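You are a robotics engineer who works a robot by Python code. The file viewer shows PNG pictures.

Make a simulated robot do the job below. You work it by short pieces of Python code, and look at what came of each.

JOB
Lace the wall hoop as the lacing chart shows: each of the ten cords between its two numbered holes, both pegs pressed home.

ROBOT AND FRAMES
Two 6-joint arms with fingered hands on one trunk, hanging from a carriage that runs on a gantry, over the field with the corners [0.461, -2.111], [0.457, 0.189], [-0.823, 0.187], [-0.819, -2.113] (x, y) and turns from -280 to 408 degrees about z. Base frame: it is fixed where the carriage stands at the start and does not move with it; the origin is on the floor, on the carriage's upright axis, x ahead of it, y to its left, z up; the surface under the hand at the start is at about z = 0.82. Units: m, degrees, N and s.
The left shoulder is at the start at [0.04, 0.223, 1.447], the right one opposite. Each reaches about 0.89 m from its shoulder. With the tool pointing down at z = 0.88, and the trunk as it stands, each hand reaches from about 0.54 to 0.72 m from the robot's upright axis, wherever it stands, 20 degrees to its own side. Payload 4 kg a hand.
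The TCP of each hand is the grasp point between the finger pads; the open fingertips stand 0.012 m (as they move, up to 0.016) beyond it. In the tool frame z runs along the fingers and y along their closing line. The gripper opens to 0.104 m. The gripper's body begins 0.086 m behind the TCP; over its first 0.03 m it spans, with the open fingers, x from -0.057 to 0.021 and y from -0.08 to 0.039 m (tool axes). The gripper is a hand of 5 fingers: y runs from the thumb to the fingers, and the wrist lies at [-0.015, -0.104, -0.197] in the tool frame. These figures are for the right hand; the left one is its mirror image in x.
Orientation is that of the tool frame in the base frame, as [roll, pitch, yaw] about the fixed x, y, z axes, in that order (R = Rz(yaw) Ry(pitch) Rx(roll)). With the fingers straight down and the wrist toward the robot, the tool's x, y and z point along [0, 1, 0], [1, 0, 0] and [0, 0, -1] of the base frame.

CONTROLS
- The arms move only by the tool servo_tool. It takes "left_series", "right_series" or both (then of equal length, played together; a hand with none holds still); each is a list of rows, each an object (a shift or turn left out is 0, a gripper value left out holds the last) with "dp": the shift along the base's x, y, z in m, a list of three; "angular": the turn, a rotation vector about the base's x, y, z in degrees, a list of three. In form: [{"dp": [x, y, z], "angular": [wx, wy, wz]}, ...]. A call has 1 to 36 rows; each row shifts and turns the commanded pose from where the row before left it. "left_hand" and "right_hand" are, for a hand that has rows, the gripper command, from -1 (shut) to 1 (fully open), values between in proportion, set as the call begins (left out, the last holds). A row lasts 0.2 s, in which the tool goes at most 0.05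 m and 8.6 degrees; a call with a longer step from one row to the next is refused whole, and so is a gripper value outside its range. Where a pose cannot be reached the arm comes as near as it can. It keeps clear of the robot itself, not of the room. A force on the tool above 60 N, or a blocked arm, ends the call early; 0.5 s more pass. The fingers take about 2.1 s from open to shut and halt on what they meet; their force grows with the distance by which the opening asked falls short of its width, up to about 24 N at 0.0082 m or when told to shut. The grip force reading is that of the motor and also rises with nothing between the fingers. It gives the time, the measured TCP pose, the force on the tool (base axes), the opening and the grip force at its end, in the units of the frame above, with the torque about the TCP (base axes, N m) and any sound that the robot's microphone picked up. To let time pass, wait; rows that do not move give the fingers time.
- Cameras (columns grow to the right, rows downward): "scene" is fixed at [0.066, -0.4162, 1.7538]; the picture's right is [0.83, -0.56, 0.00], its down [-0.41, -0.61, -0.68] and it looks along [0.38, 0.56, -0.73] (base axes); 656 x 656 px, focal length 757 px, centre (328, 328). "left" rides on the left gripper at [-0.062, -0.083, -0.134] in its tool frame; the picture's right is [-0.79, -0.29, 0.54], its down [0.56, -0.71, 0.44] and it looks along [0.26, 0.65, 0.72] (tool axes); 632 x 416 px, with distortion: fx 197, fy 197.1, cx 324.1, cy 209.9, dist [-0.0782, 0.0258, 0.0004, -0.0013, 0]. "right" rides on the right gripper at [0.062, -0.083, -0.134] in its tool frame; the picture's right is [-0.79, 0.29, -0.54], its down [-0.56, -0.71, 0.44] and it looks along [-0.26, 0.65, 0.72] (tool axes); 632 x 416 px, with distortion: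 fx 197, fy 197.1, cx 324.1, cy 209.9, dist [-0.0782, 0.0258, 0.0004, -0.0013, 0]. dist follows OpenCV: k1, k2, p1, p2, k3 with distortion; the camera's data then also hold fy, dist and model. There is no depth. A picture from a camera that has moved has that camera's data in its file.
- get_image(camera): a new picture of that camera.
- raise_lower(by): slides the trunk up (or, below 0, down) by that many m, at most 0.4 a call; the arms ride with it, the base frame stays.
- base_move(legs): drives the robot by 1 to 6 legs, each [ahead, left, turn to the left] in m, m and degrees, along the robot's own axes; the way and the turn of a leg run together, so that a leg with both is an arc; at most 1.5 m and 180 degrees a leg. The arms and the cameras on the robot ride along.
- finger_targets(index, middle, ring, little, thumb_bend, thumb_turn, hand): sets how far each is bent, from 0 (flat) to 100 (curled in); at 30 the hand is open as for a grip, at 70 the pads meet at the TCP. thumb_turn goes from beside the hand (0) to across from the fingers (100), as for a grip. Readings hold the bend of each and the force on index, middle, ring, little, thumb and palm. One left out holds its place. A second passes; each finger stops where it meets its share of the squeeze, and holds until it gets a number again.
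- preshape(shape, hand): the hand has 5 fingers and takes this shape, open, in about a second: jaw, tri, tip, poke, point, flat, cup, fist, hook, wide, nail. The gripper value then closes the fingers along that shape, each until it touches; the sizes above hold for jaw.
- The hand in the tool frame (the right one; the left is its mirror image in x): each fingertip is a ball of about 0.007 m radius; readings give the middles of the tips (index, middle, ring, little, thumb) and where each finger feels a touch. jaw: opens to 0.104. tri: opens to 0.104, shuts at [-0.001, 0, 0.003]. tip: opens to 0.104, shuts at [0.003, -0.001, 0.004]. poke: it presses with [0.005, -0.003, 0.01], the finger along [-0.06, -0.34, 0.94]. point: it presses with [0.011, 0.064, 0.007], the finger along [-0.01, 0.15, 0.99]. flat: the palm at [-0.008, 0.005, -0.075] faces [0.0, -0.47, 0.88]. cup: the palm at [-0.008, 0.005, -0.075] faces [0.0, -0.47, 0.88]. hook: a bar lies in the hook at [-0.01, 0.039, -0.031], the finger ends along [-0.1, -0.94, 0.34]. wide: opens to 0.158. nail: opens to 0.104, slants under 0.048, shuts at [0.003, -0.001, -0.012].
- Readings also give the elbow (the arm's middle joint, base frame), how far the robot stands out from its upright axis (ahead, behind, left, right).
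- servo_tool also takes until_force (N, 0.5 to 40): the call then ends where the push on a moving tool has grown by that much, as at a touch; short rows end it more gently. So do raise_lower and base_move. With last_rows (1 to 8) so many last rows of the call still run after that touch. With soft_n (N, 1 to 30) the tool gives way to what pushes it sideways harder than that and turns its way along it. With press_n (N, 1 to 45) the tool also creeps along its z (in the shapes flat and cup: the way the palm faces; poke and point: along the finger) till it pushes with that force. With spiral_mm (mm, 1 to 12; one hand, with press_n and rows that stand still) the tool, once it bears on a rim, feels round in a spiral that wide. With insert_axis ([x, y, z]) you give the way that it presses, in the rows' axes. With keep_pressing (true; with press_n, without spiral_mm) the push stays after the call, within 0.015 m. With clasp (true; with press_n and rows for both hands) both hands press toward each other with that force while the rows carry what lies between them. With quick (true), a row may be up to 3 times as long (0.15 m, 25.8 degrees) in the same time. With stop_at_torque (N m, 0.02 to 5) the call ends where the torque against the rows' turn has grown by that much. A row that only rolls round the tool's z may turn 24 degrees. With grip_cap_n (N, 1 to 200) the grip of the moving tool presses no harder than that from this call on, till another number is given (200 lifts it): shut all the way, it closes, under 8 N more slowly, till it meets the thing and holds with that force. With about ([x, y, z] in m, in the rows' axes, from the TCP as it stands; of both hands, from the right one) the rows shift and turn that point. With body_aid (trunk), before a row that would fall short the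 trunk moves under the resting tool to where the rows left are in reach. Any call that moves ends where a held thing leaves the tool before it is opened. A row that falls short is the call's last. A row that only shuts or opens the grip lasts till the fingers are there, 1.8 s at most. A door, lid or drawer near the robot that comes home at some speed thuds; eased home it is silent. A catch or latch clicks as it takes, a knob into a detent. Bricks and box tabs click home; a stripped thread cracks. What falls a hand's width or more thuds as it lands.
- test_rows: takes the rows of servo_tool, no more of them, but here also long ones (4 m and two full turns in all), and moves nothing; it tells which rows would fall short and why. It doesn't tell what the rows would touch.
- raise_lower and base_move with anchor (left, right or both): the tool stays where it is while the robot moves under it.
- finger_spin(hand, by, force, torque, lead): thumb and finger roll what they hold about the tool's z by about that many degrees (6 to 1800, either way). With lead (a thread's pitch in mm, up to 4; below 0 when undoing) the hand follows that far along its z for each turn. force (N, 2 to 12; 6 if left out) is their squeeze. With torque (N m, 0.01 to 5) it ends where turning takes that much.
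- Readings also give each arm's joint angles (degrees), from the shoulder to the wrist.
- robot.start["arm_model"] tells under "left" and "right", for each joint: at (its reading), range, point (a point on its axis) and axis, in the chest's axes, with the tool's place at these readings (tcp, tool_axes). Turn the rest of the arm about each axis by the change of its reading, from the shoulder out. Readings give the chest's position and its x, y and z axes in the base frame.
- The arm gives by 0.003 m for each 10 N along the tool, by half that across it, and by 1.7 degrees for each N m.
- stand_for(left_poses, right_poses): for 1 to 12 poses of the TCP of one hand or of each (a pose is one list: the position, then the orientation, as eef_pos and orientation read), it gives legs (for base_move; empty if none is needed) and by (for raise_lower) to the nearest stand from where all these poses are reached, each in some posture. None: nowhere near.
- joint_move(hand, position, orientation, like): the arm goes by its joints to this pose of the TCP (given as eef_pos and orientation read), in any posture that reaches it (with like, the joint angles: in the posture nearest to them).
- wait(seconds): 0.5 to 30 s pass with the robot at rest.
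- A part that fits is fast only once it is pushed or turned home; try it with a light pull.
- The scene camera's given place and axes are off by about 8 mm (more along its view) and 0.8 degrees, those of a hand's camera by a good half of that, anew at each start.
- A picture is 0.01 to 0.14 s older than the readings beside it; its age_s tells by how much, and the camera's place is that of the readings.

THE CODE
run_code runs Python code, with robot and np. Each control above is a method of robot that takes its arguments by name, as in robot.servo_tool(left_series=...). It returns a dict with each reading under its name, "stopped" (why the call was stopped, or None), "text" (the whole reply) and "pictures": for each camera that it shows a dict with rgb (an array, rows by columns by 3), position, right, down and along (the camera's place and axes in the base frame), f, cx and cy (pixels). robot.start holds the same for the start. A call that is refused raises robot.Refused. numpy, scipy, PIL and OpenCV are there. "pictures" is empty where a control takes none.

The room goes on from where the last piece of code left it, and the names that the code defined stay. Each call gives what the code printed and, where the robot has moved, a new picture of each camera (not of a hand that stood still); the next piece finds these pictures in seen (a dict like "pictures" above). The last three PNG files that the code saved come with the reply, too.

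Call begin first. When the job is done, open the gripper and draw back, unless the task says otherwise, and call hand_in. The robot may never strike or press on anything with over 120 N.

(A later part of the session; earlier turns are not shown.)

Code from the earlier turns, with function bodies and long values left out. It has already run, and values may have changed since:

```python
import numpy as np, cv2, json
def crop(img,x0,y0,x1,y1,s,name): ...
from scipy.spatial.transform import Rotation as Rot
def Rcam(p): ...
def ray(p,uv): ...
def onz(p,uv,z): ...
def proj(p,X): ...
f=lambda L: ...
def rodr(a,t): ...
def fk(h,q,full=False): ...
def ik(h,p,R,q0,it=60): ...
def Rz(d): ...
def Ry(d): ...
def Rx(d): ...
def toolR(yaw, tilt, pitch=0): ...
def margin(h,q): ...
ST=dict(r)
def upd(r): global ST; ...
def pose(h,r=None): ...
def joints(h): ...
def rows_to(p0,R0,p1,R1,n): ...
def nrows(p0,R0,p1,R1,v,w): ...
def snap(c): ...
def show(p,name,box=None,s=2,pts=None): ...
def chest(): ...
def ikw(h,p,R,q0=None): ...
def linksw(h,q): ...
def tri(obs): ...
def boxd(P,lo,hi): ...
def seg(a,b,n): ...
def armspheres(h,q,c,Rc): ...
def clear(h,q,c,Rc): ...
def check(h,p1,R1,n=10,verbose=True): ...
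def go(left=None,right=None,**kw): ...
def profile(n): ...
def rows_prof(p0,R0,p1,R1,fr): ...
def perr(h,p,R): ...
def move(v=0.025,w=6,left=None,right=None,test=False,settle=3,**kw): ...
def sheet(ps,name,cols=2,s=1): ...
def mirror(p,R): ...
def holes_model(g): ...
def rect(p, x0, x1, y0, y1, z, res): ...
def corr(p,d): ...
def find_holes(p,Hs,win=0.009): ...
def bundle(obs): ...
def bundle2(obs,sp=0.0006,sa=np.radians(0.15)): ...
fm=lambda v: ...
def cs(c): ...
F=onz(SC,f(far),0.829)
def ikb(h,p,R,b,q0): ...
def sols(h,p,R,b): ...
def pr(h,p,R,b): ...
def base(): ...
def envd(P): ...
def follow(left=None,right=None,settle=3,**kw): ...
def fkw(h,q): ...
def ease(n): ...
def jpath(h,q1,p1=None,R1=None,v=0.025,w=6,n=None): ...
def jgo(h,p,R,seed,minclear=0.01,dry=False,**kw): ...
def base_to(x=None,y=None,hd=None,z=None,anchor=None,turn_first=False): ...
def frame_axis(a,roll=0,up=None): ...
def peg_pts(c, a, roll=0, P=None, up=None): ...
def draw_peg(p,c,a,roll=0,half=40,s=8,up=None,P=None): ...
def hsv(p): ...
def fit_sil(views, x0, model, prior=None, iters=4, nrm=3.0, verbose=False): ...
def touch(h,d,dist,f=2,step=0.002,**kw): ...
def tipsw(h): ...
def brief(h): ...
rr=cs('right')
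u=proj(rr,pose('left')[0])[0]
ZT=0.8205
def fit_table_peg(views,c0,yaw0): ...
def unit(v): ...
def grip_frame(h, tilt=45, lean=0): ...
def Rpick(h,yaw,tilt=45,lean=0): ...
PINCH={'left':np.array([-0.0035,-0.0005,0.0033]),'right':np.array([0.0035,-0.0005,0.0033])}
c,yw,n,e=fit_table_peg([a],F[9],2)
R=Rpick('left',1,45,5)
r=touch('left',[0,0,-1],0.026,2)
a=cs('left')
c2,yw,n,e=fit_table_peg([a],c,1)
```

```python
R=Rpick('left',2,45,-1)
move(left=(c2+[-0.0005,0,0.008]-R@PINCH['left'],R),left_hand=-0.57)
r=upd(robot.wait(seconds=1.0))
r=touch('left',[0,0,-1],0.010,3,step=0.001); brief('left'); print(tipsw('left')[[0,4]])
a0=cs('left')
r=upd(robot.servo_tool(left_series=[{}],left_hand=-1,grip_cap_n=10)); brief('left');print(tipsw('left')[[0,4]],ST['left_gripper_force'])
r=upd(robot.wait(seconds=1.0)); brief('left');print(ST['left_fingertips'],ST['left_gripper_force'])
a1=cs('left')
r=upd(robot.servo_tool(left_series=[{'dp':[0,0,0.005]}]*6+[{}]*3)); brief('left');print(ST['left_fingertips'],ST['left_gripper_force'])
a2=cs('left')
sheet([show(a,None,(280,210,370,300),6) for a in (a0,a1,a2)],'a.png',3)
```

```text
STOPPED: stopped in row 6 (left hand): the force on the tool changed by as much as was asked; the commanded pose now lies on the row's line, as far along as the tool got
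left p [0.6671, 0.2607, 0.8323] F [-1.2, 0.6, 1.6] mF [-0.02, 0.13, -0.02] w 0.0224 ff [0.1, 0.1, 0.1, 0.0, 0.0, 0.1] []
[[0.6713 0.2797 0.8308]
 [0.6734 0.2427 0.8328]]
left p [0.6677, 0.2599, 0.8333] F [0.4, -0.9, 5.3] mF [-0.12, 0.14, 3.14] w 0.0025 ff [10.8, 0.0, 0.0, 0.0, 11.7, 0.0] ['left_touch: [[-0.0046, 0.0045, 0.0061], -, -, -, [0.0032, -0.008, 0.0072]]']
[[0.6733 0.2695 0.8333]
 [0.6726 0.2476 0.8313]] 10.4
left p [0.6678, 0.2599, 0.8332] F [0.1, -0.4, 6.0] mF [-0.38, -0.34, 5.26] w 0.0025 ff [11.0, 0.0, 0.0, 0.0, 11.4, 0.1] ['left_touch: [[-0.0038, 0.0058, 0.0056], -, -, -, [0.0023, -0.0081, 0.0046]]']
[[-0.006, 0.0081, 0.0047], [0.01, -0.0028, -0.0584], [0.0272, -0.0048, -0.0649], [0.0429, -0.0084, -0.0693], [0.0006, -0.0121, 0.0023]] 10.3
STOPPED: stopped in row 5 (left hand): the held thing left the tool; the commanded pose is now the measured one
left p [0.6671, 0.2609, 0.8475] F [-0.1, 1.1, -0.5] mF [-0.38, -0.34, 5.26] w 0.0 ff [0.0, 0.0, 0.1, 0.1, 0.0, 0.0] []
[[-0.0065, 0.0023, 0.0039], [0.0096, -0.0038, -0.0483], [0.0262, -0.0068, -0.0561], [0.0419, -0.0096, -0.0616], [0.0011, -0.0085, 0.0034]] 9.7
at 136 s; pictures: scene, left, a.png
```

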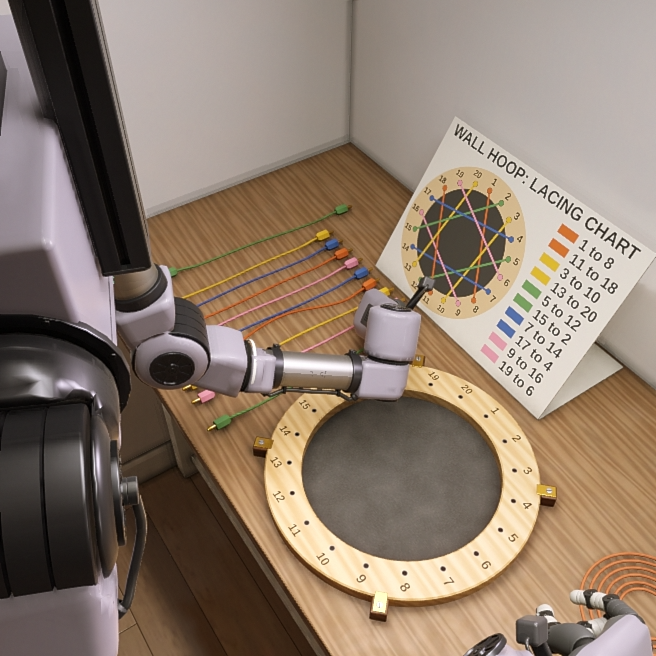

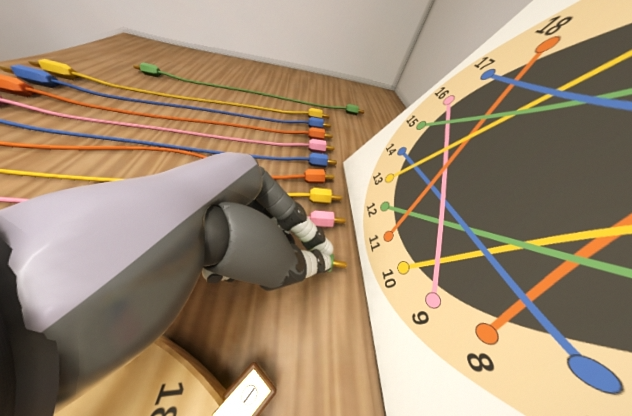

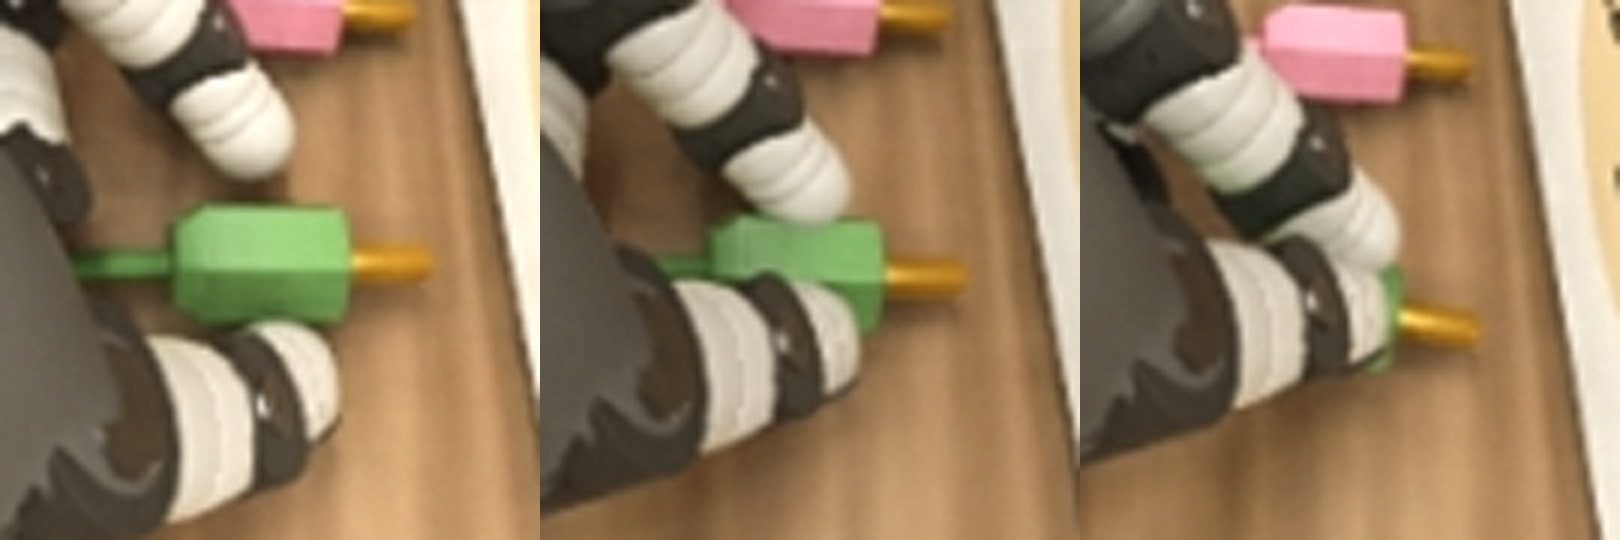

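```python
r=upd(robot.servo_tool(left_series=[{'dp':[-0.003,0,0.008]}]*4+[{}]*2,left_hand=-0.5))
go(left=([0.575,0.262,0.885],toolR(90,0)))
r=upd(robot.preshape(shape='nail',hand='left'))
r=upd(robot.servo_tool(left_series=[{}],left_hand=-0.72)); r=upd(robot.wait(seconds=1)); print(ST['left_fingertips'],ST['left_grip_width'],joints('left'))
go(left=([0.572,0.262,0.845],toolR(90,0)))
a=cs('left')
def topview(a,h,x0,x1,y0,y1,z,res=0.0002):
    im,xs,ys=rect(a,x0,x1,y0,y1,z,res); t=tipsw(h)
    for k in (0,4): cv2.circle(im,(int((ys[0]-t[k,1])/res),int((xs[0]-t[k,0])/res)),int(0.007/res),(0,255,255),1)
    return im
print(tipsw('left')[[0,4]])
sheet([topview(a,'left',0.53,0.71,0.22,0.32,0.8225),show(a,None,(260,190,380,310),7)],'a.png')
```

```text
[[-0.0068, 0.0132, -0.0122], [0.0105, -0.004, -0.0464], [0.0262, -0.0079, -0.0541], [0.0425, -0.0108, -0.0626], [-0.0015, -0.0155, -0.0134]] 0.0144 [   7.4   -4.8   84.7  -39.9 -103.9  105.5]
[[0.5799 0.275  0.8565]
 [0.5746 0.2463 0.8576]]
at 146 s; pictures: scene, left, a.png
```

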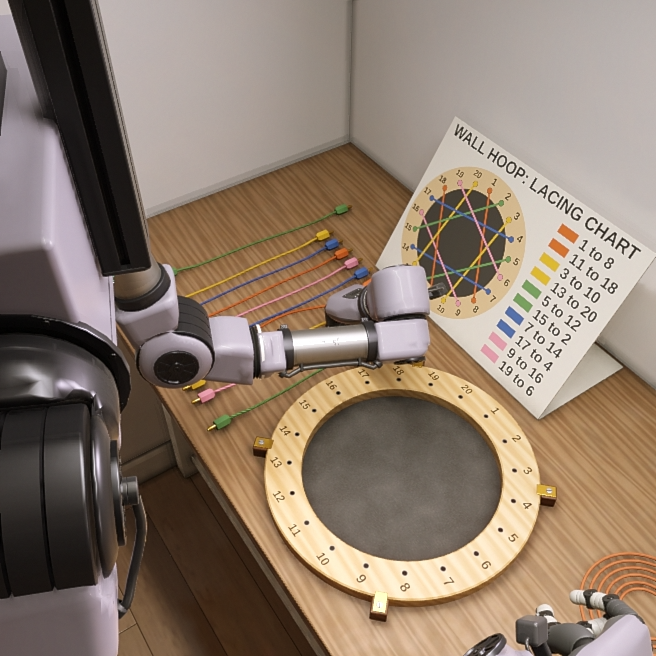

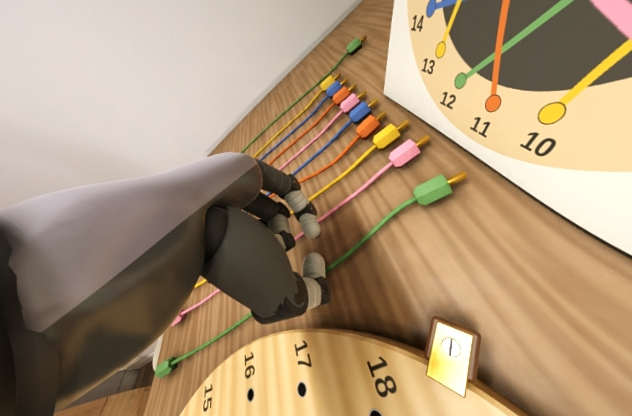

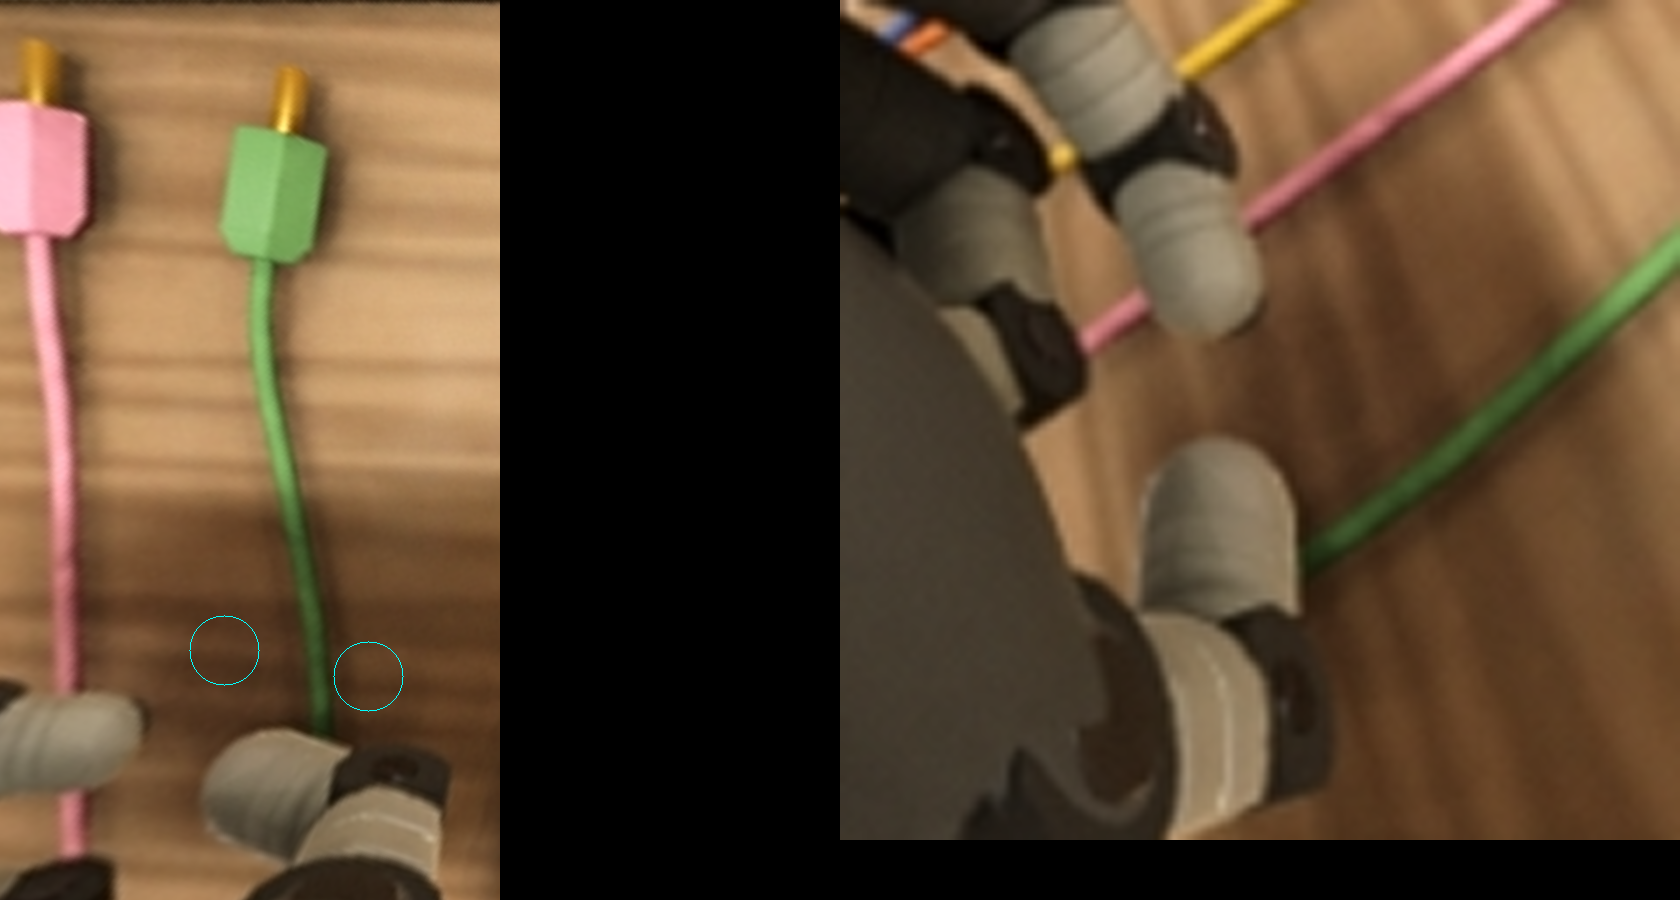

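```python
p,R=pose('left'); move(left=(p+[0,-0.004,-0.018],R))
r=touch('left',[0,0,-1],0.018,3,step=0.0015); brief('left'); print(tipsw('left')[[0,4]])
r=upd(robot.servo_tool(left_series=[{}]*4,press_n=3)); brief('left'); print(tipsw('left')[[0,4]])
a0=cs('left')
r=upd(robot.servo_tool(left_series=[{}]*8,left_hand=-1,grip_cap_n=5,press_n=3)); brief('left');print(ST['left_fingertips'],ST['left_gripper_force'])
a1=cs('left')
r=upd(robot.servo_tool(left_series=[{'dp':[0,0,0.008]}]*4+[{}]*3)); brief('left');print(ST['left_fingertips'],ST['left_gripper_force'])
a2=cs('left')
sheet([show(a,None,(270,190,370,300),5) for a in (a0,a1,a2)],'a.png',3)
rr=cs('right'); u=proj(rr,pose('left')[0])[0]; show(rr,'b.png',(u[0]-80,u[1]-50,u[0]+50,u[1]+60),8)
```

```text
STOPPED: stopped in row 10 (left hand): the force on the tool changed by as much as was asked; the commanded pose now lies on the row's line, as far along as the tool got
left p [0.5723, 0.2587, 0.8144] F [0.1, -0.2, 1.1] mF [0.0, -0.34, 0.1] w 0.0144 ff [0.6, 0.1, 0.0, 0.0, 1.1, 0.0] ['left_touch: [[-0.0089, 0.0132, -0.0051], -, -, -, [-0.0042, -0.0102, -0.0046]]']
[[0.5791 0.2718 0.8266]
 [0.5738 0.2431 0.8277]]
left p [0.5728, 0.2587, 0.8145] F [0.4, 0.5, 3.9] mF [0.1, 0.2, 2.82] w 0.0145 ff [0.6, 0.1, 0.0, 0.0, 2.6, 0.0] ['left_touch: [[-0.0084, 0.013, -0.0058], -, -, -, [-0.0055, -0.0111, -0.0052]]']
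[[0.5793 0.2736 0.8272]
 [0.573  0.2435 0.8275]]
left p [0.5728, 0.2587, 0.8143] F [0.8, 0.7, 1.9] mF [0.22, -0.09, 2.89] w 0.0 ff [0.3, 0.0, 0.0, 0.0, 2.2, 0.1] ['left_touch: [[-0.0065, 0.0019, -0.0063], -, -, -, [-0.0055, -0.0043, -0.0052]]']
[[-0.0061, 0.0018, -0.0118], [0.0101, -0.0039, -0.0542], [0.0261, -0.0068, -0.0621], [0.0425, -0.0102, -0.067], [-0.0003, -0.0086, -0.0133]] 4.6
left p [0.5721, 0.2579, 0.8472] F [0.5, 0.2, -0.6] mF [-0.27, -0.2, 0.29] w 0.0 ff [0.0, 0.1, 0.1, 0.0, 0.0, 0.1] []
[[-0.0061, 0.0018, -0.0118], [0.0097, -0.0021, -0.057], [0.028, -0.0045, -0.0636], [0.0429, -0.0079, -0.0686], [0.0, -0.0084, -0.0128]] 4.8
at 154 s; pictures: scene, left, a.png, b.png
```

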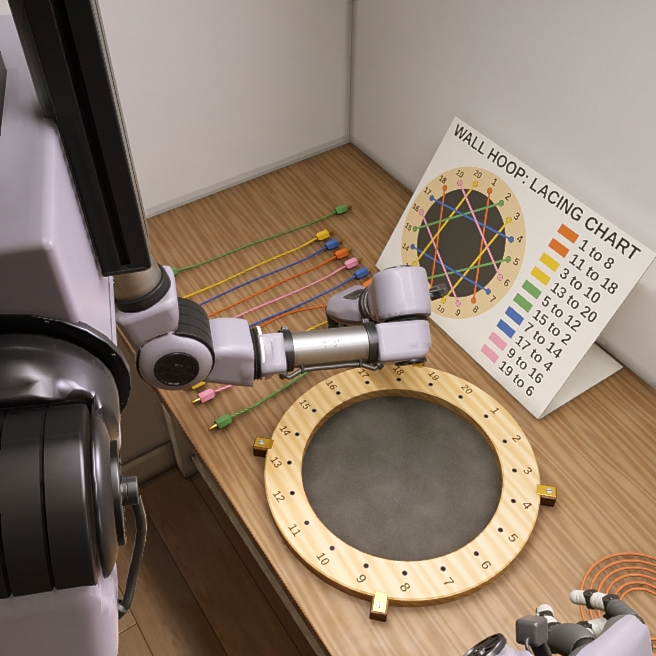

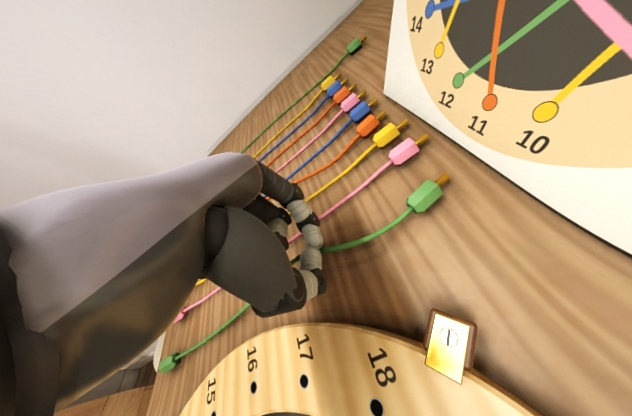

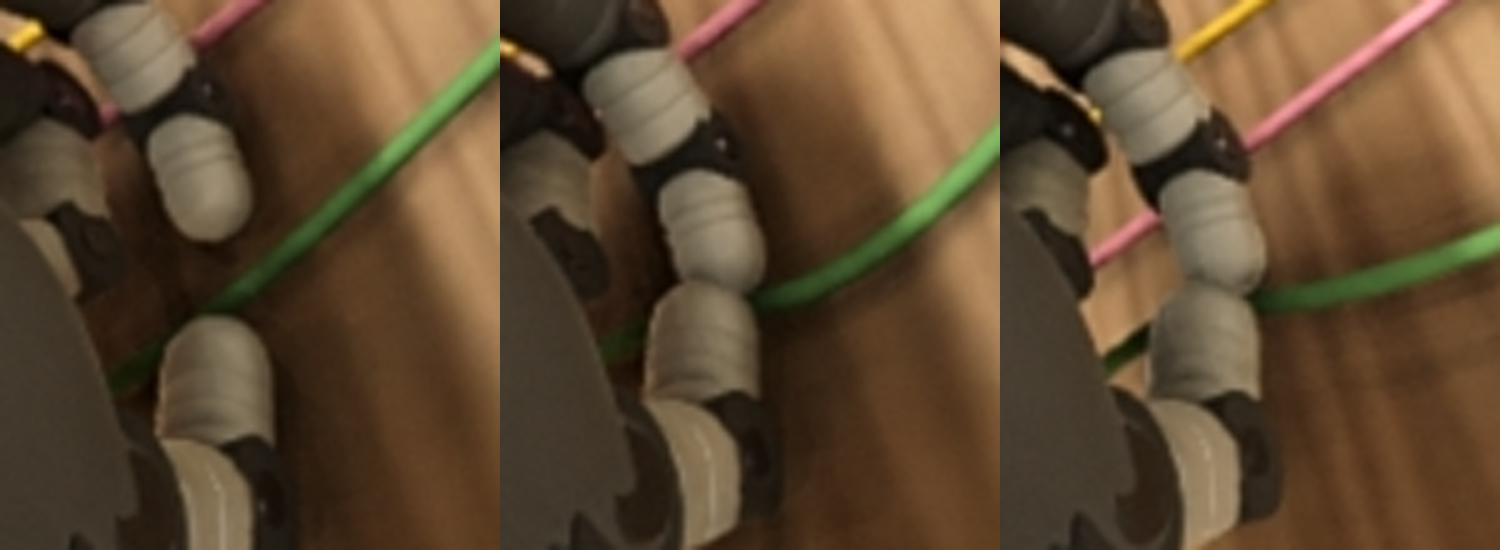

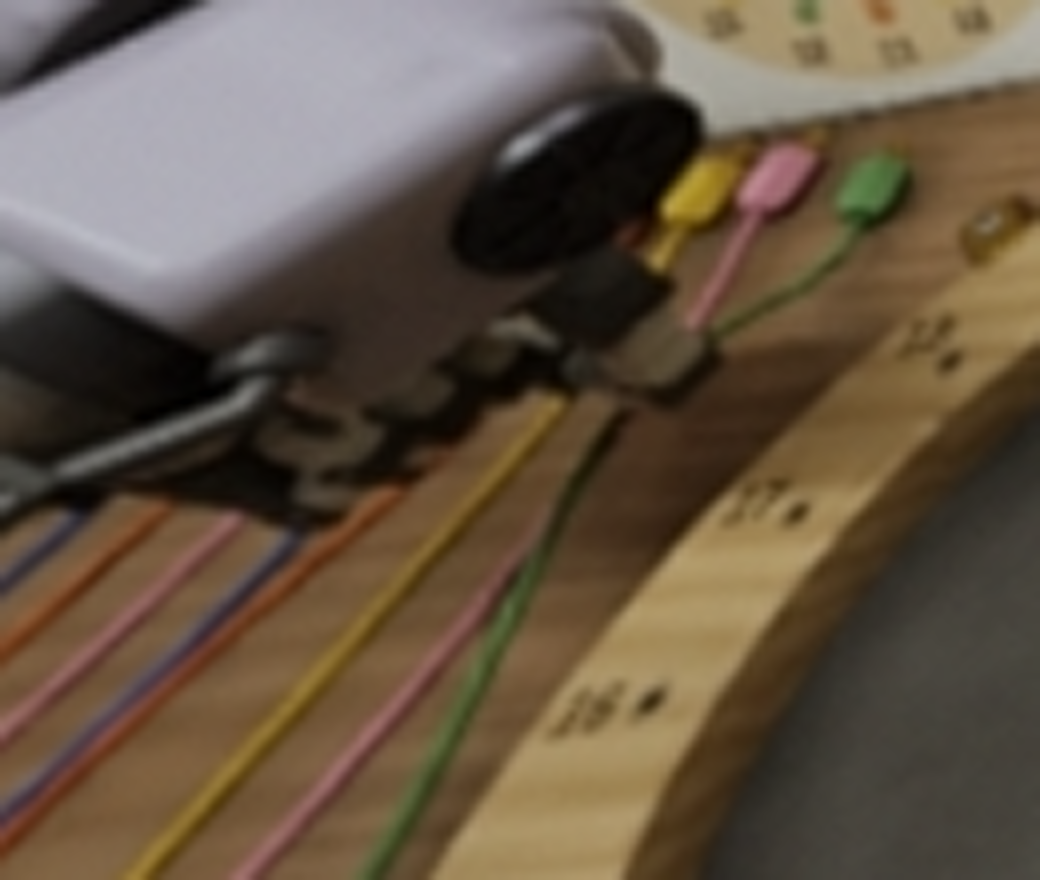

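```python
p,R=pose('left'); move(left=(p+[0,0,-0.027],R))
r=upd(robot.servo_tool(left_series=[{}],left_hand=-0.7)); r=upd(robot.wait(seconds=0.5))
p,R=pose('left'); move(left=(p+[0,0,0.04],R),v=0.01)
a=cs('left')
go(left=([0.566,0.467,0.845],toolR(90,0)))
b=cs('left'); print(tipsw('left')[[0,4]],joints('left'))
sheet([show(a,None,(200,100,500,400),3),topview(b,'left',0.53,0.71,0.41,0.52,0.8225)],'a.png')
```

```text
[[0.5752 0.4797 0.8556]
 [0.567  0.4501 0.856 ]] [ -5.2  22.7  85.3 -12.1 -93.  110.5]
at 162 s; pictures: scene, left, a.png
```

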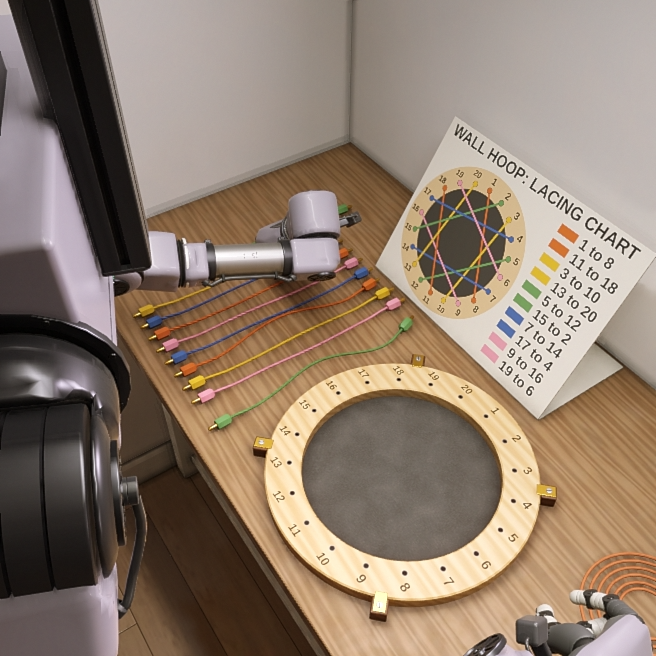

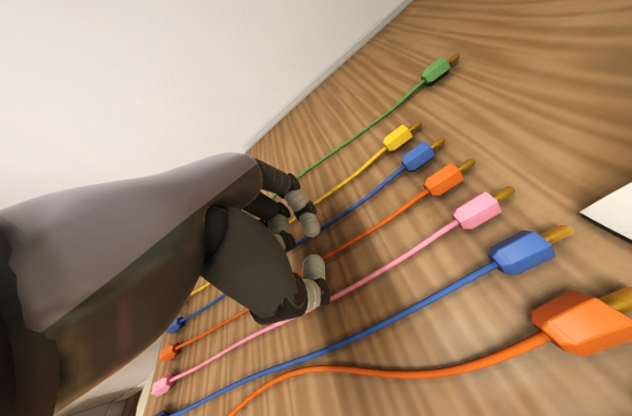

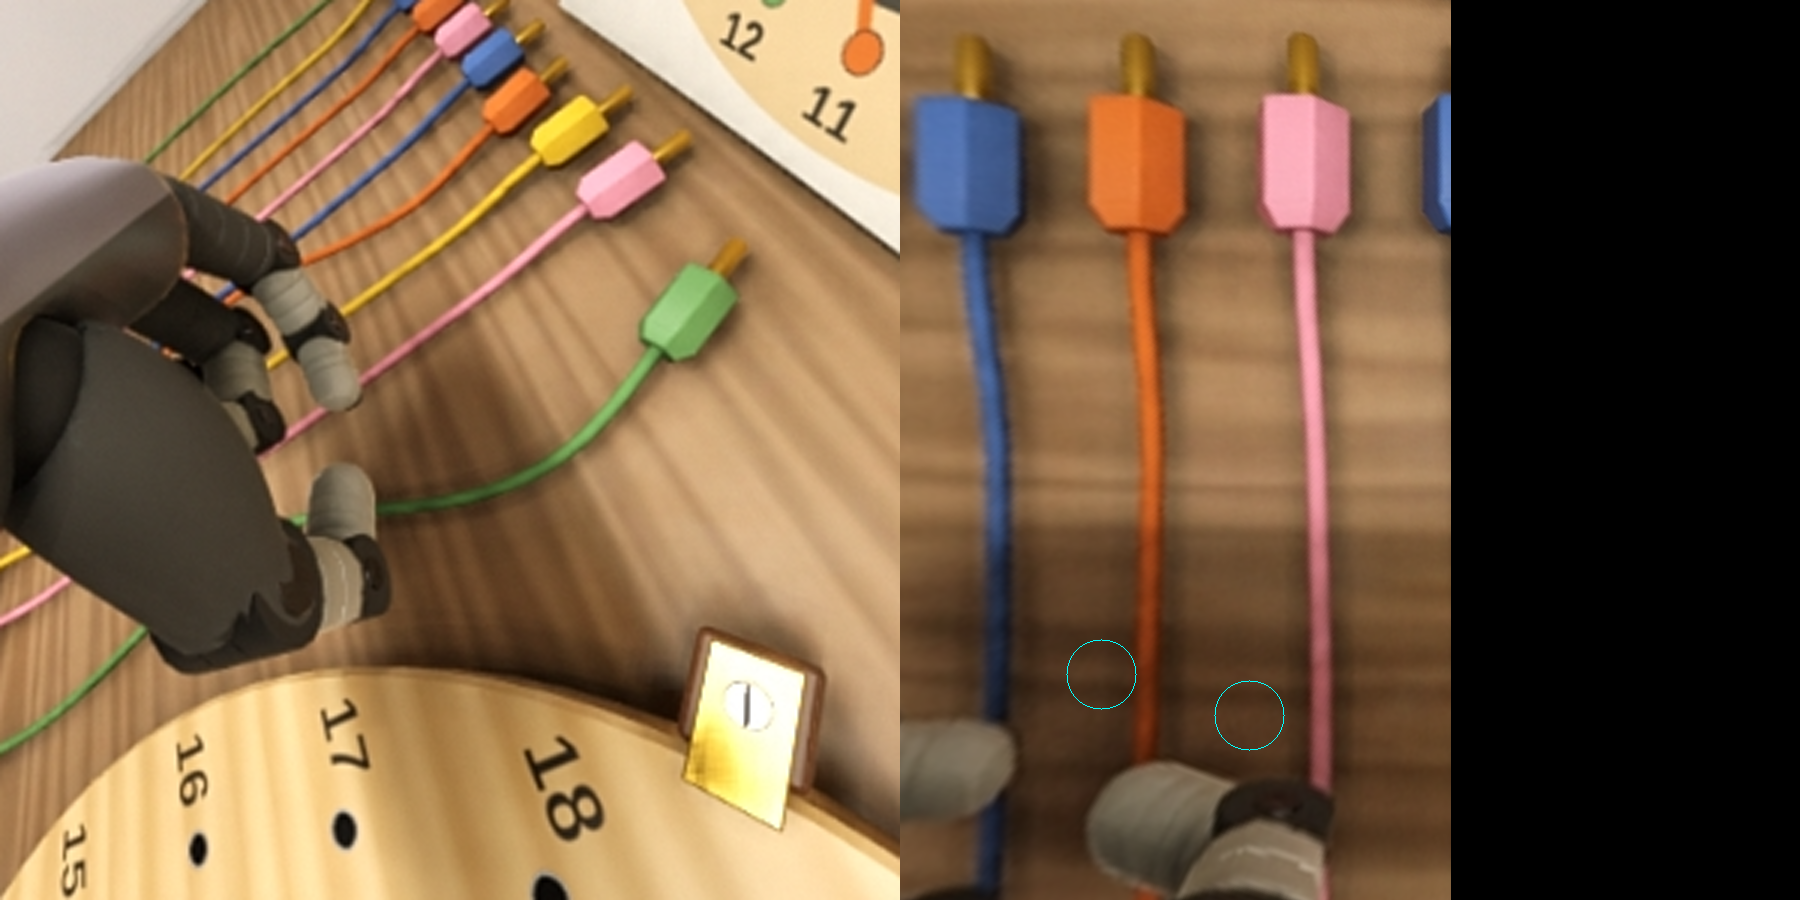

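```python
def shift(h,d,**kw):
    p,R=pose(h); return move(**{h:(p+np.array(d),R)},**kw)
def scoop(dy,dx=0):
    t=tipsw('left')[[0,4]].mean(0)
    shift('left',[dx,dy,0.838-t[2]])
    r=touch('left',[0,0,-1],0.018,3,step=0.0015)
    r=upd(robot.servo_tool(left_series=[{}]*4,press_n=3)); brief('left')
    r=upd(robot.servo_tool(left_series=[{}]*8,left_hand=-1,grip_cap_n=5,press_n=3)); brief('left')
    r=upd(robot.servo_tool(left_series=[{'dp':[0,0,0.008]}]*4+[{}]*2)); brief('left');print(ST['left_fingertips'])
scoop(0.005)
a0=cs('left')
shift('left',[0,0,0.12],v=0.012); brief('left'); print(joints('left'))
a1=cs('left')
sheet([show(a,None,(220,150,470,350),3) for a in (a0,a1)],'a.png',2)
rr=cs('right'); u=proj(rr,pose('left')[0])[0]; show(rr,'b.png',(u[0]-80,u[1]-30,u[0]+80,u[1]+120),6)
```

```text
STOPPED: stopped in row 10 (left hand): the force on the tool changed by as much as was asked; the commanded pose now lies on the row's line, as far along as the tool got
left p [0.5667, 0.4732, 0.8143] F [0.1, -0.2, 3.6] mF [-0.51, -0.59, 3.16] w 0.0159 ff [1.2, 0.0, 0.1, 0.1, 1.8, 0.0] ['left_touch: [[-0.0072, 0.0133, -0.0051], -, -, -, [-0.0046, -0.0117, -0.0049]]']
left p [0.5669, 0.4729, 0.8147] F [0.4, -0.5, 3.1] mF [0.07, 0.38, 3.06] w 0.0 ff [0.0, 0.1, 0.0, 0.1, 0.9, 0.1] ['left_touch: [-, -, -, -, [-0.0048, -0.003, -0.0051]]']
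left p [0.5672, 0.4717, 0.8476] F [0.0, 1.1, -0.3] mF [0.1, 0.23, 0.22] w 0.0 ff [0.0, 0.1, 0.0, 0.0, 0.0, 0.0] []
[[-0.0057, 0.0032, -0.0122], [0.0094, -0.0025, -0.0567], [0.0269, -0.0049, -0.0637], [0.043, -0.0076, -0.0694], [0.0007, -0.0083, -0.0131]]
left p [0.566, 0.4725, 0.9654] F [0.0, -0.6, -0.4] mF [-0.03, 0.24, -0.42] w 0.0 ff [0.0, 0.0, 0.0, 0.0, 0.1, 0.0] []
[  -8.3   34.9  107.7    0.3 -112.6  111.3]
at 173 s; pictures: scene, left, a.png, b.png
```

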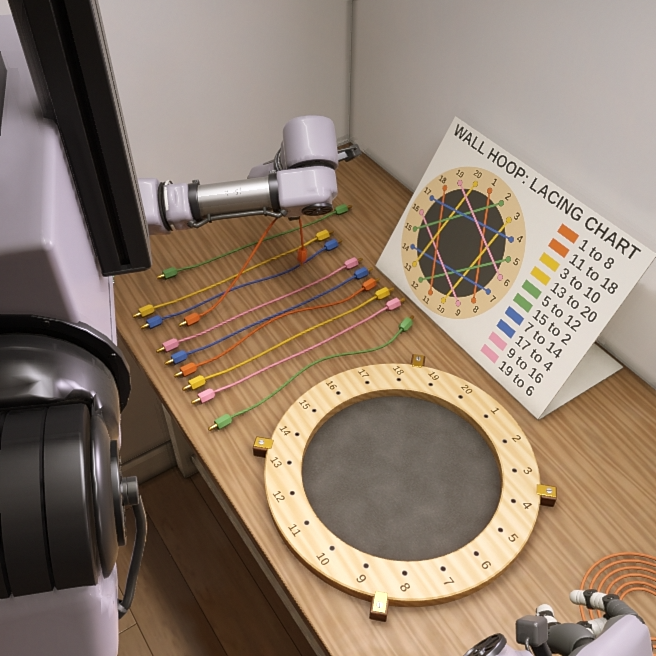

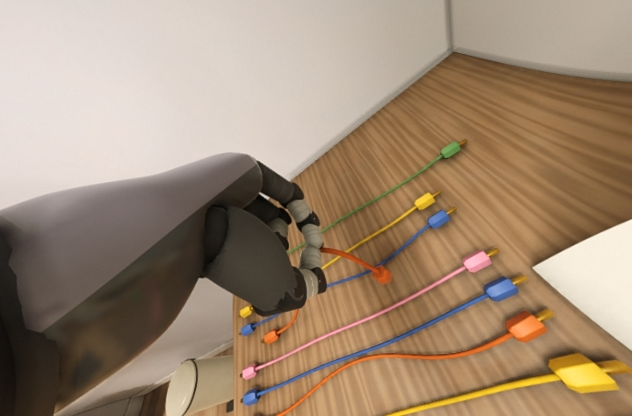

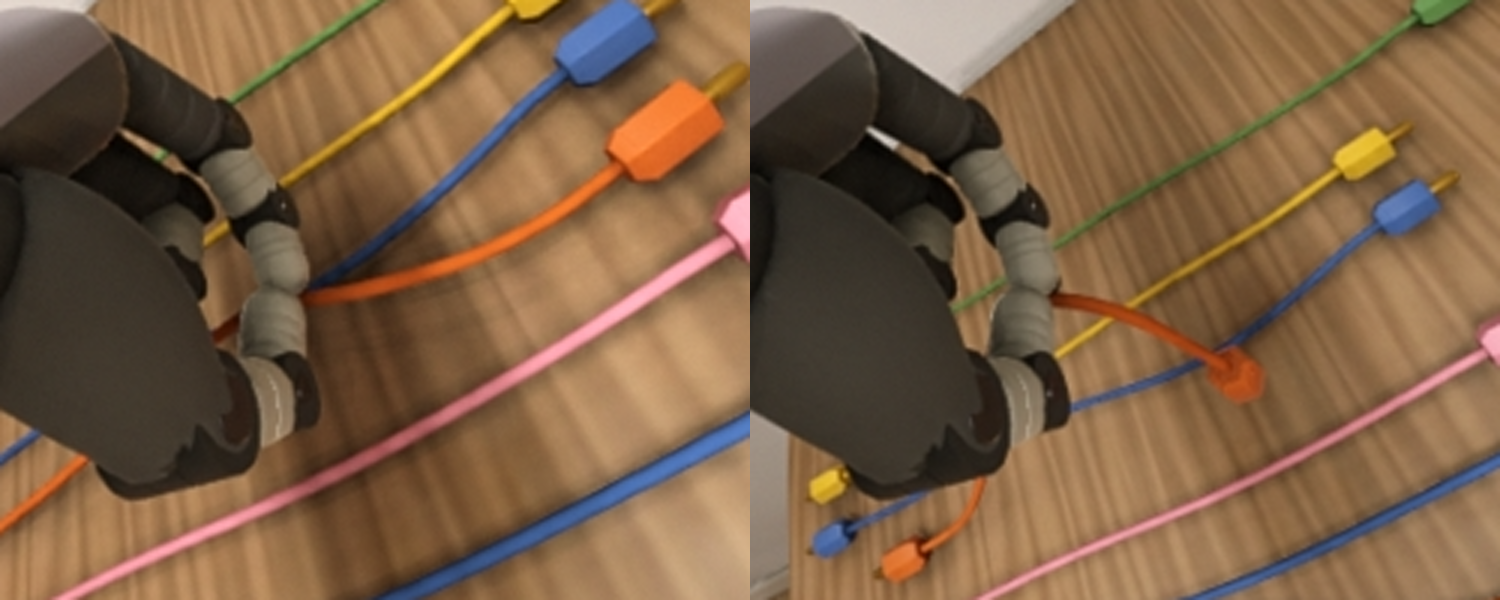

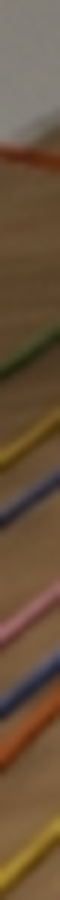

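```python
NAIL=np.array([-0.003,-0.0025,-0.008])
def Rins(az,tilt=48,h='right',lean=0):
    s=1 if h=='right' else -1
    a=np.array([0,0,-1.]); u=Rz(az)@[0,s,0]
    return np.stack([a,u,np.cross(a,u)],1)@grip_frame(h,90-tilt,lean).T
print(Rins(0))
c0=np.zeros(3);I3=np.eye(3)
def selfd(ql,qr):
    A,ra=armspheres('left',ql,c0,I3);B,rb=armspheres('right',qr,c0,I3)
    return float((np.linalg.norm(A[:,None]-B[None],axis=2)-ra[:,None]-rb[None]).min())
for az in [0,20,40,55,70]:
    R=Rins(az); row=[]
    for p in [[0.40,0.0,-0.55],[0.48,0.0,-0.55],[0.44,0.05,-0.52],[0.44,-0.05,-0.55],[0.44,-0.15,-0.58],[0.5,-0.25,-0.58]]:
        q,ok=ik('right',np.array(p)-R@PINCH['right'],R,[10,5,60,-110,70,0]); row.append(str(q.round().astype(int)) if ok else '-')
    print(az,*row)
res=[]
for yaw in range(-60,61,15):
  for t in [-30,-45,-60,-75,-90]:
    for pt in [-30,-15,0,15]:
        R=toolR(yaw,t,pt); m=[]
        for z in [-0.28,-0.42]:
            q,ok=ik('left',np.array([0.45,0.0,z])-R@NAIL,R,[10,5,100,60,-80,10],30); m.append(margin('left',q) if ok else -99)
        res.append((min(m),yaw,t,pt,q.round()))
res.sort(key=lambda r:-r[0])
for r_ in res[:15]: print(r_)
```

```text
[[-0.6634  0.1302  0.7368]
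 [ 0.2271  0.9733  0.0324]
 [-0.7129  0.1889 -0.6753]]
0 - - - [ -13   -6   82 -111   38   36] [-12   6  75 -92  40  26] [  0  16  60 -80  46  21]
20 [ -12   -7   81 -114   56   29] [   2   -6   68 -113   55   30] - [  -5    0   76 -108   58   30] [ -4  11  66 -92  60  20] [ 10  19  45 -84  68  12]
40 [  -2   -2   73 -114   75   23] [  12   -2   56 -113   73   21] - [   5    4   65 -108   76   22] [  8  13  53 -98  80  11] [ 29  20  16 -97  86  -6]
55 [   6   -1   64 -117   88   17] [  22   -1   41 -116   85   11] [  13   -6   60 -122   87   21] [  14    4   54 -113   89   13] [  18   13   39 -107   92    1] -
70 [  15   -1   52 -123   98    8] [  38   -1   16 -124   91   -4] [  23   -6   46 -126   96   11] [  24    4   39 -121   99    3] [  32   12   18 -120   99  -13] -
(np.float64(7.74204342756215), -30, -90, -30, array([ 26.,  -0.,  45., 107., -93., -45.]))
(np.float64(7.181833738208104), -30, -90, -15, array([ 18.,  -0.,  61., 100., -86., -23.]))
(np.float64(7.053939174882318), -30, -75, -30, array([ 14.,  -0.,  71.,  98., -82., -38.]))
(np.float64(7.012001774009366), -15, -90, -30, array([ 12.,   0.,  65., 112., -77., -43.]))
(np.float64(6.865749889747746), -45, -75, -30, array([ 27.,  -1.,  51.,  95., -97., -43.]))
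(np.float64(6.390485120554615), -45, -90, -15, array([  37.,   -2.,   31.,   94., -100.,  -34.]))
(np.float64(5.943085357019229), -30, -90, 0, array([ 14.,  -1.,  72.,  90., -83.,  -4.]))
(np.float64(5.860238230978475), -45, -90, 0, array([ 27.,  -2.,  53.,  87., -97., -10.]))
(np.float64(5.556538798518077), -45, -75, -15, array([ 23.,  -2.,  63.,  85., -94., -25.]))
(np.float64(5.526041894292417), -45, -60, -30, array([ 17.,  -2.,  75.,  86., -88., -39.]))
(np.float64(5.117183908982211), -30, -75, -15, array([ 12.,  -1.,  79.,  86., -80., -19.]))
(np.float64(5.09372873556706), -15, -90, -15, array([  7.,  -0.,  77., 102., -70., -22.]))
(np.float64(4.660567013791426), -60, -60, -30, array([  30.,   -3.,   55.,   84., -102.,  -47.]))
(np.float64(4.569402019909349), -45, -90, 15, array([ 24.,  -3.,  63.,  78., -97.,   8.]))
(np.float64(4.2084835844545285), -30, -90, 15, array([ 12.,  -2.,  79.,  78., -84.,  15.]))
at 173 s; pictures: none, as the robot has not moved
```

```python
check('left',[0.53,0.47,1.07],toolR(85,-45))
go(left=([0.53,0.47,1.07],toolR(85,-45)),v=0.012,w=4)
s1=cs('scene')
r=upd(robot.raise_lower(by=0.07))
p,R=pose('left'); print(p)
check('left',[0.52,0.45,1.18],toolR(40,-65))
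go(left=([0.52,0.45,1.18],toolR(40,-65)),v=0.012,w=4)
s2=cs('scene'); s3=cs('scene')
sheet([show(s,None,(130,20,400,330),2) for s in (s1,s2,s3)],'a.png',3); print(joints('left'),ST['left_fingertips'])
```

```text
left IKFAIL q [-58.  67. 136. -17. -90. 172.] margin 0 clear 0.080 wally 4
left IKFAIL q [-58.  67. 136. -17. -90. 172.] margin 0 clear 0.080 wally 4
Traceback (most recent call last):
  File "code31", line 3, in <module>
    go(left=([0.53,0.47,1.07],toolR(85,-45)),v=0.012,w=4)
    ~~^^^^^^^^^^^^^^^^^^^^^^^^^^^^^^^^^^^^^^^^^^^^^^^^^^^
  File "code9", line 39, in go
    check(h,p0 if t[0] is None else t[0],R0 if t[1] is None else t[1]); raise RuntimeError('check failed')
                                                                        ^^^^^^^^^^^^^^^^^^^^^^^^^^^^^^^^^^
RuntimeError: check failed
at 173 s; pictures: none, as the robot has not moved
```

```python
b=base(); b2=b.copy(); b2[3]=1.48
for p in [[0.55,0.47,0.99],[0.53,0.47,1.08],[0.52,0.47,1.17]]:
    print(p)
    for t in [0,-20,-40,-60,-75]:
        row=''
        for yaw in [90,70,50,30,10,-10,-30]:
            q,ok,c,Rc=ikb('left',p,toolR(yaw,t),b2,[0,30,100,20,-80,yaw+20]); row+='%5d/%3d'%(margin('left',q),100*clear('left',q,c,Rc)[0]) if ok else '        .'
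        print('  ',t,row)
```

```text
[0.55, 0.47, 0.99]
   0     9/ 16   22/ 19   32/ 17   28/ 12   17/  8        .        .
   -20    26/ 19   32/ 16   21/ 11   10/  8        .        .   20/  8
   -40    21/ 18   18/ 15        .        .   10/  7    3/  7   31/  4
   -60         .        .        .   17/ 10   31/  6   13/  3        .
   -75         .        .   22/ 13   28/  9   43/  4        .        .
[0.53, 0.47, 1.08]
   0         .   12/ 11        .        .        .        .        .
   -20    13/ 13        .        .        .        .        .        .
   -40    17/ 15        .        .        .        .        .        .
   -60         .        .        .        .        .        .   11/  2
   -75         .        .        .        .   12/  4        .   15/  0
[0.52, 0.47, 1.17]
   0         .        .        .        .        .        .        .
   -20         .        .        .        .        .        .        .
   -40         .        .        .        .        .        .        .
   -60         .        .        .        .        .        .        .
   -75         .        .        .        .        .        .        .
at 173 s; pictures: none, as the robot has not moved
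```

```python
go(left=([0.55,0.47,0.99],toolR(85,-18)),v=0.012,w=4)
r=upd(robot.raise_lower(by=0.135)); print(pose('left')[0],base())
s1=cs('scene')
def Rhold(hd): return toolR(hd-35,-70,-10)
def cw(p,b=None):
    b=base() if b is None else b
    return np.r_[b[:2]+Rz(b[2])[:2,:2]@np.array(p[:2]),p[2]]
L=jgo('left',cw([0.48,0.16,1.2]),Rhold(base()[2]),[15,15,90,85,-85,-10],dry=True,v=0.015,w=4)
print(np.array([l[0] for l in L])[::3])
show(s1,'a.png',(130,20,400,330),3)
```

```text
[0.5506 0.4703 1.1262] [  0.0785   0.0796 -20.3      1.535 ]
left q [-29.  48. 124.   2. -98. 135.] -> [ 20.  21.  84. 101. -89.  -5.] n 51 clear 0.090 chart 10 zmin 1.040 xmax 0.584
[[0.55   0.4685 1.1222]
 [0.5465 0.4556 1.0999]
 [0.5431 0.4388 1.0806]
 [0.5401 0.4185 1.0648]
 [0.5377 0.3953 1.0527]
 [0.5363 0.3697 1.0446]
 [0.536  0.3423 1.0405]
 [0.5367 0.3136 1.0405]
 [0.5385 0.2843 1.0443]
 [0.5414 0.2549 1.0519]
 [0.5452 0.2256 1.063 ]
 [0.5499 0.1969 1.0774]
 [0.5554 0.169  1.0949]
 [0.5615 0.1422 1.1152]
 [0.5681 0.1165 1.1382]
 [0.575  0.0922 1.1637]
 [0.5821 0.0693 1.1917]]
at 178 s; pictures: scene, right, left, a.png
```

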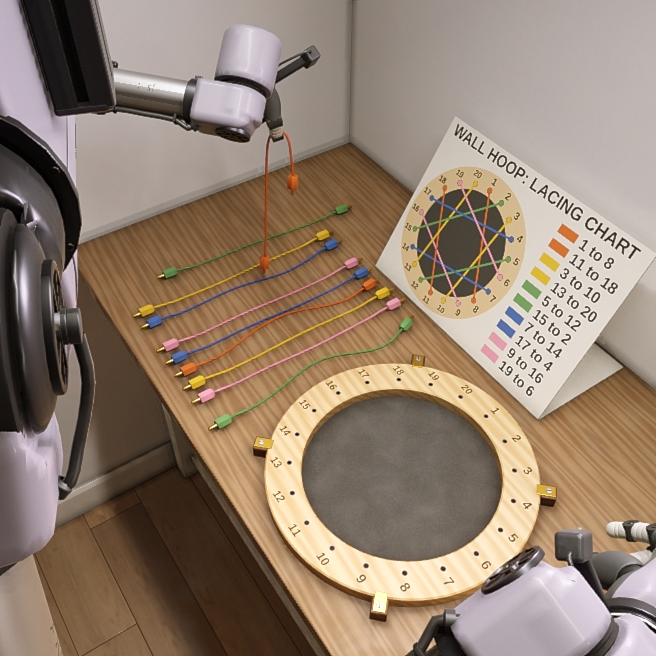

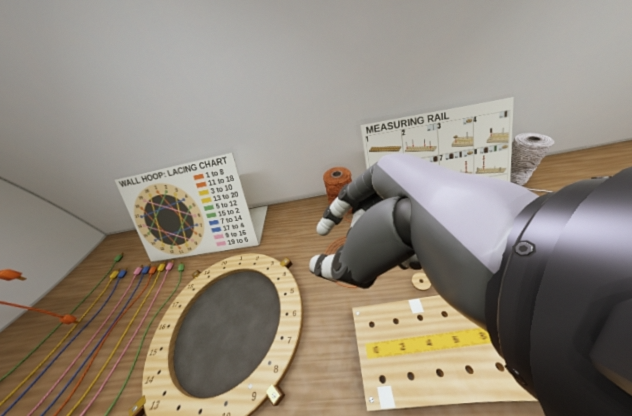

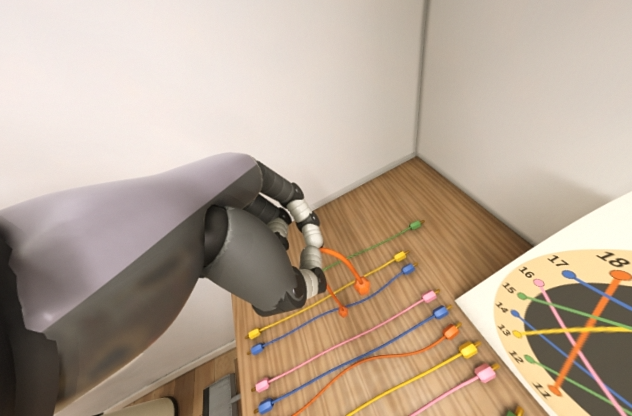

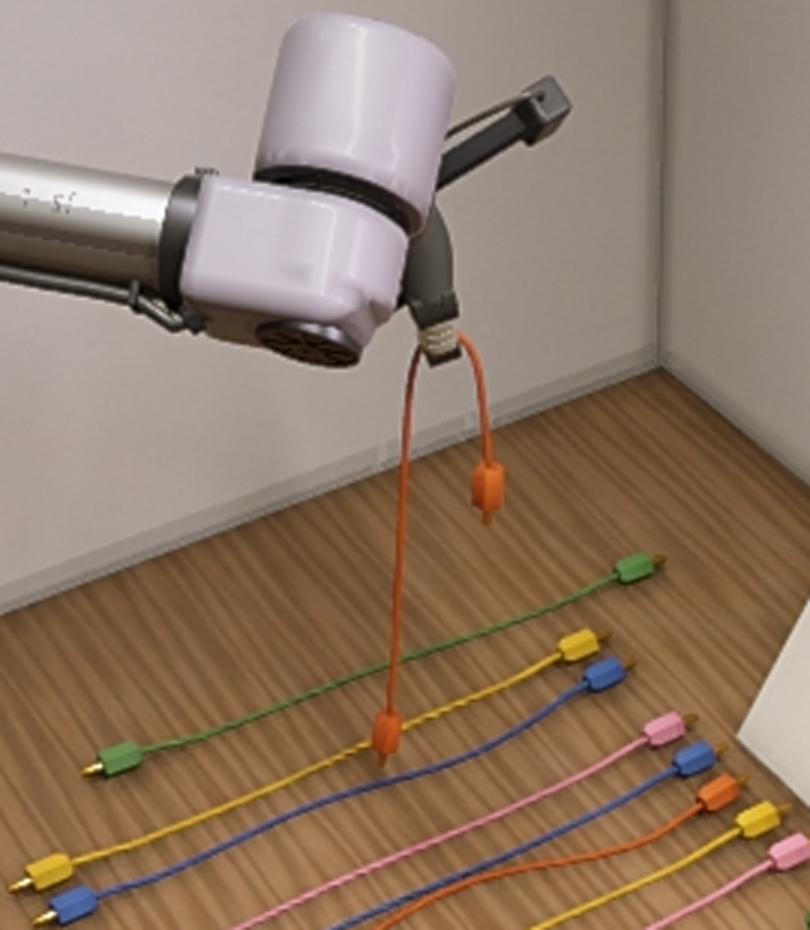

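```python
def spath(h,p1,R1,seed,v=0.015,w=4,zmin=None,off=np.zeros(3)):
    # attitude from a joint interpolation, place of the point 'off' along the joint path but kept over the straight line's height
    q1,ok=ikw(h,p1,R1,seed); assert ok,'no ik'
    L,_=jpath(h,q1,p1,R1,v=v,w=w); p0,_=pose(h); T=ease(len(L)); q=joints(h); c,Rc=chest(); out=[]; mm=999; worst=(9,'',0); dq=0
    for (p,R),t in zip(L,T):
        p=p.copy(); p[2]=p0[2]+(p1[2]-p0[2])*t
        qn,ok=ikw(h,p,R,q); dq=max(dq,np.abs(qn-q).max()); q=qn
        mm=min(mm,margin(h,q) if ok else -99); worst=min(worst,clear(h,q,c,Rc)); out.append((p,R))
    print(h,'spath n',len(out),'margin %.0f dq %.0f'%(mm,dq),'clear %.3f %s %d'%worst,q.round())
    return out,mm>=0 and worst[0]>0.01
L,ok=spath('left',cw([0.46,0.17,1.19]),Rhold(base()[2]),[15,15,90,85,-85,-10])
if ok:
    r=follow(left=L); print(*perr('left',*L[-1]))
    s2=cs('scene'); print(joints('left'),ST['left_fingertips'])
    u=proj(s2,pose('left')[0])[0]; show(s2,'a.png',(u[0]-120,u[1]-80,u[0]+100,u[1]+220),3)
```

```text
left spath n 51 margin -99 dq 8 clear 0.090 wally 4 [ 16.  24.  87. 103. -88.  -7.]
at 178 s; pictures: none, as the robot has not moved
```

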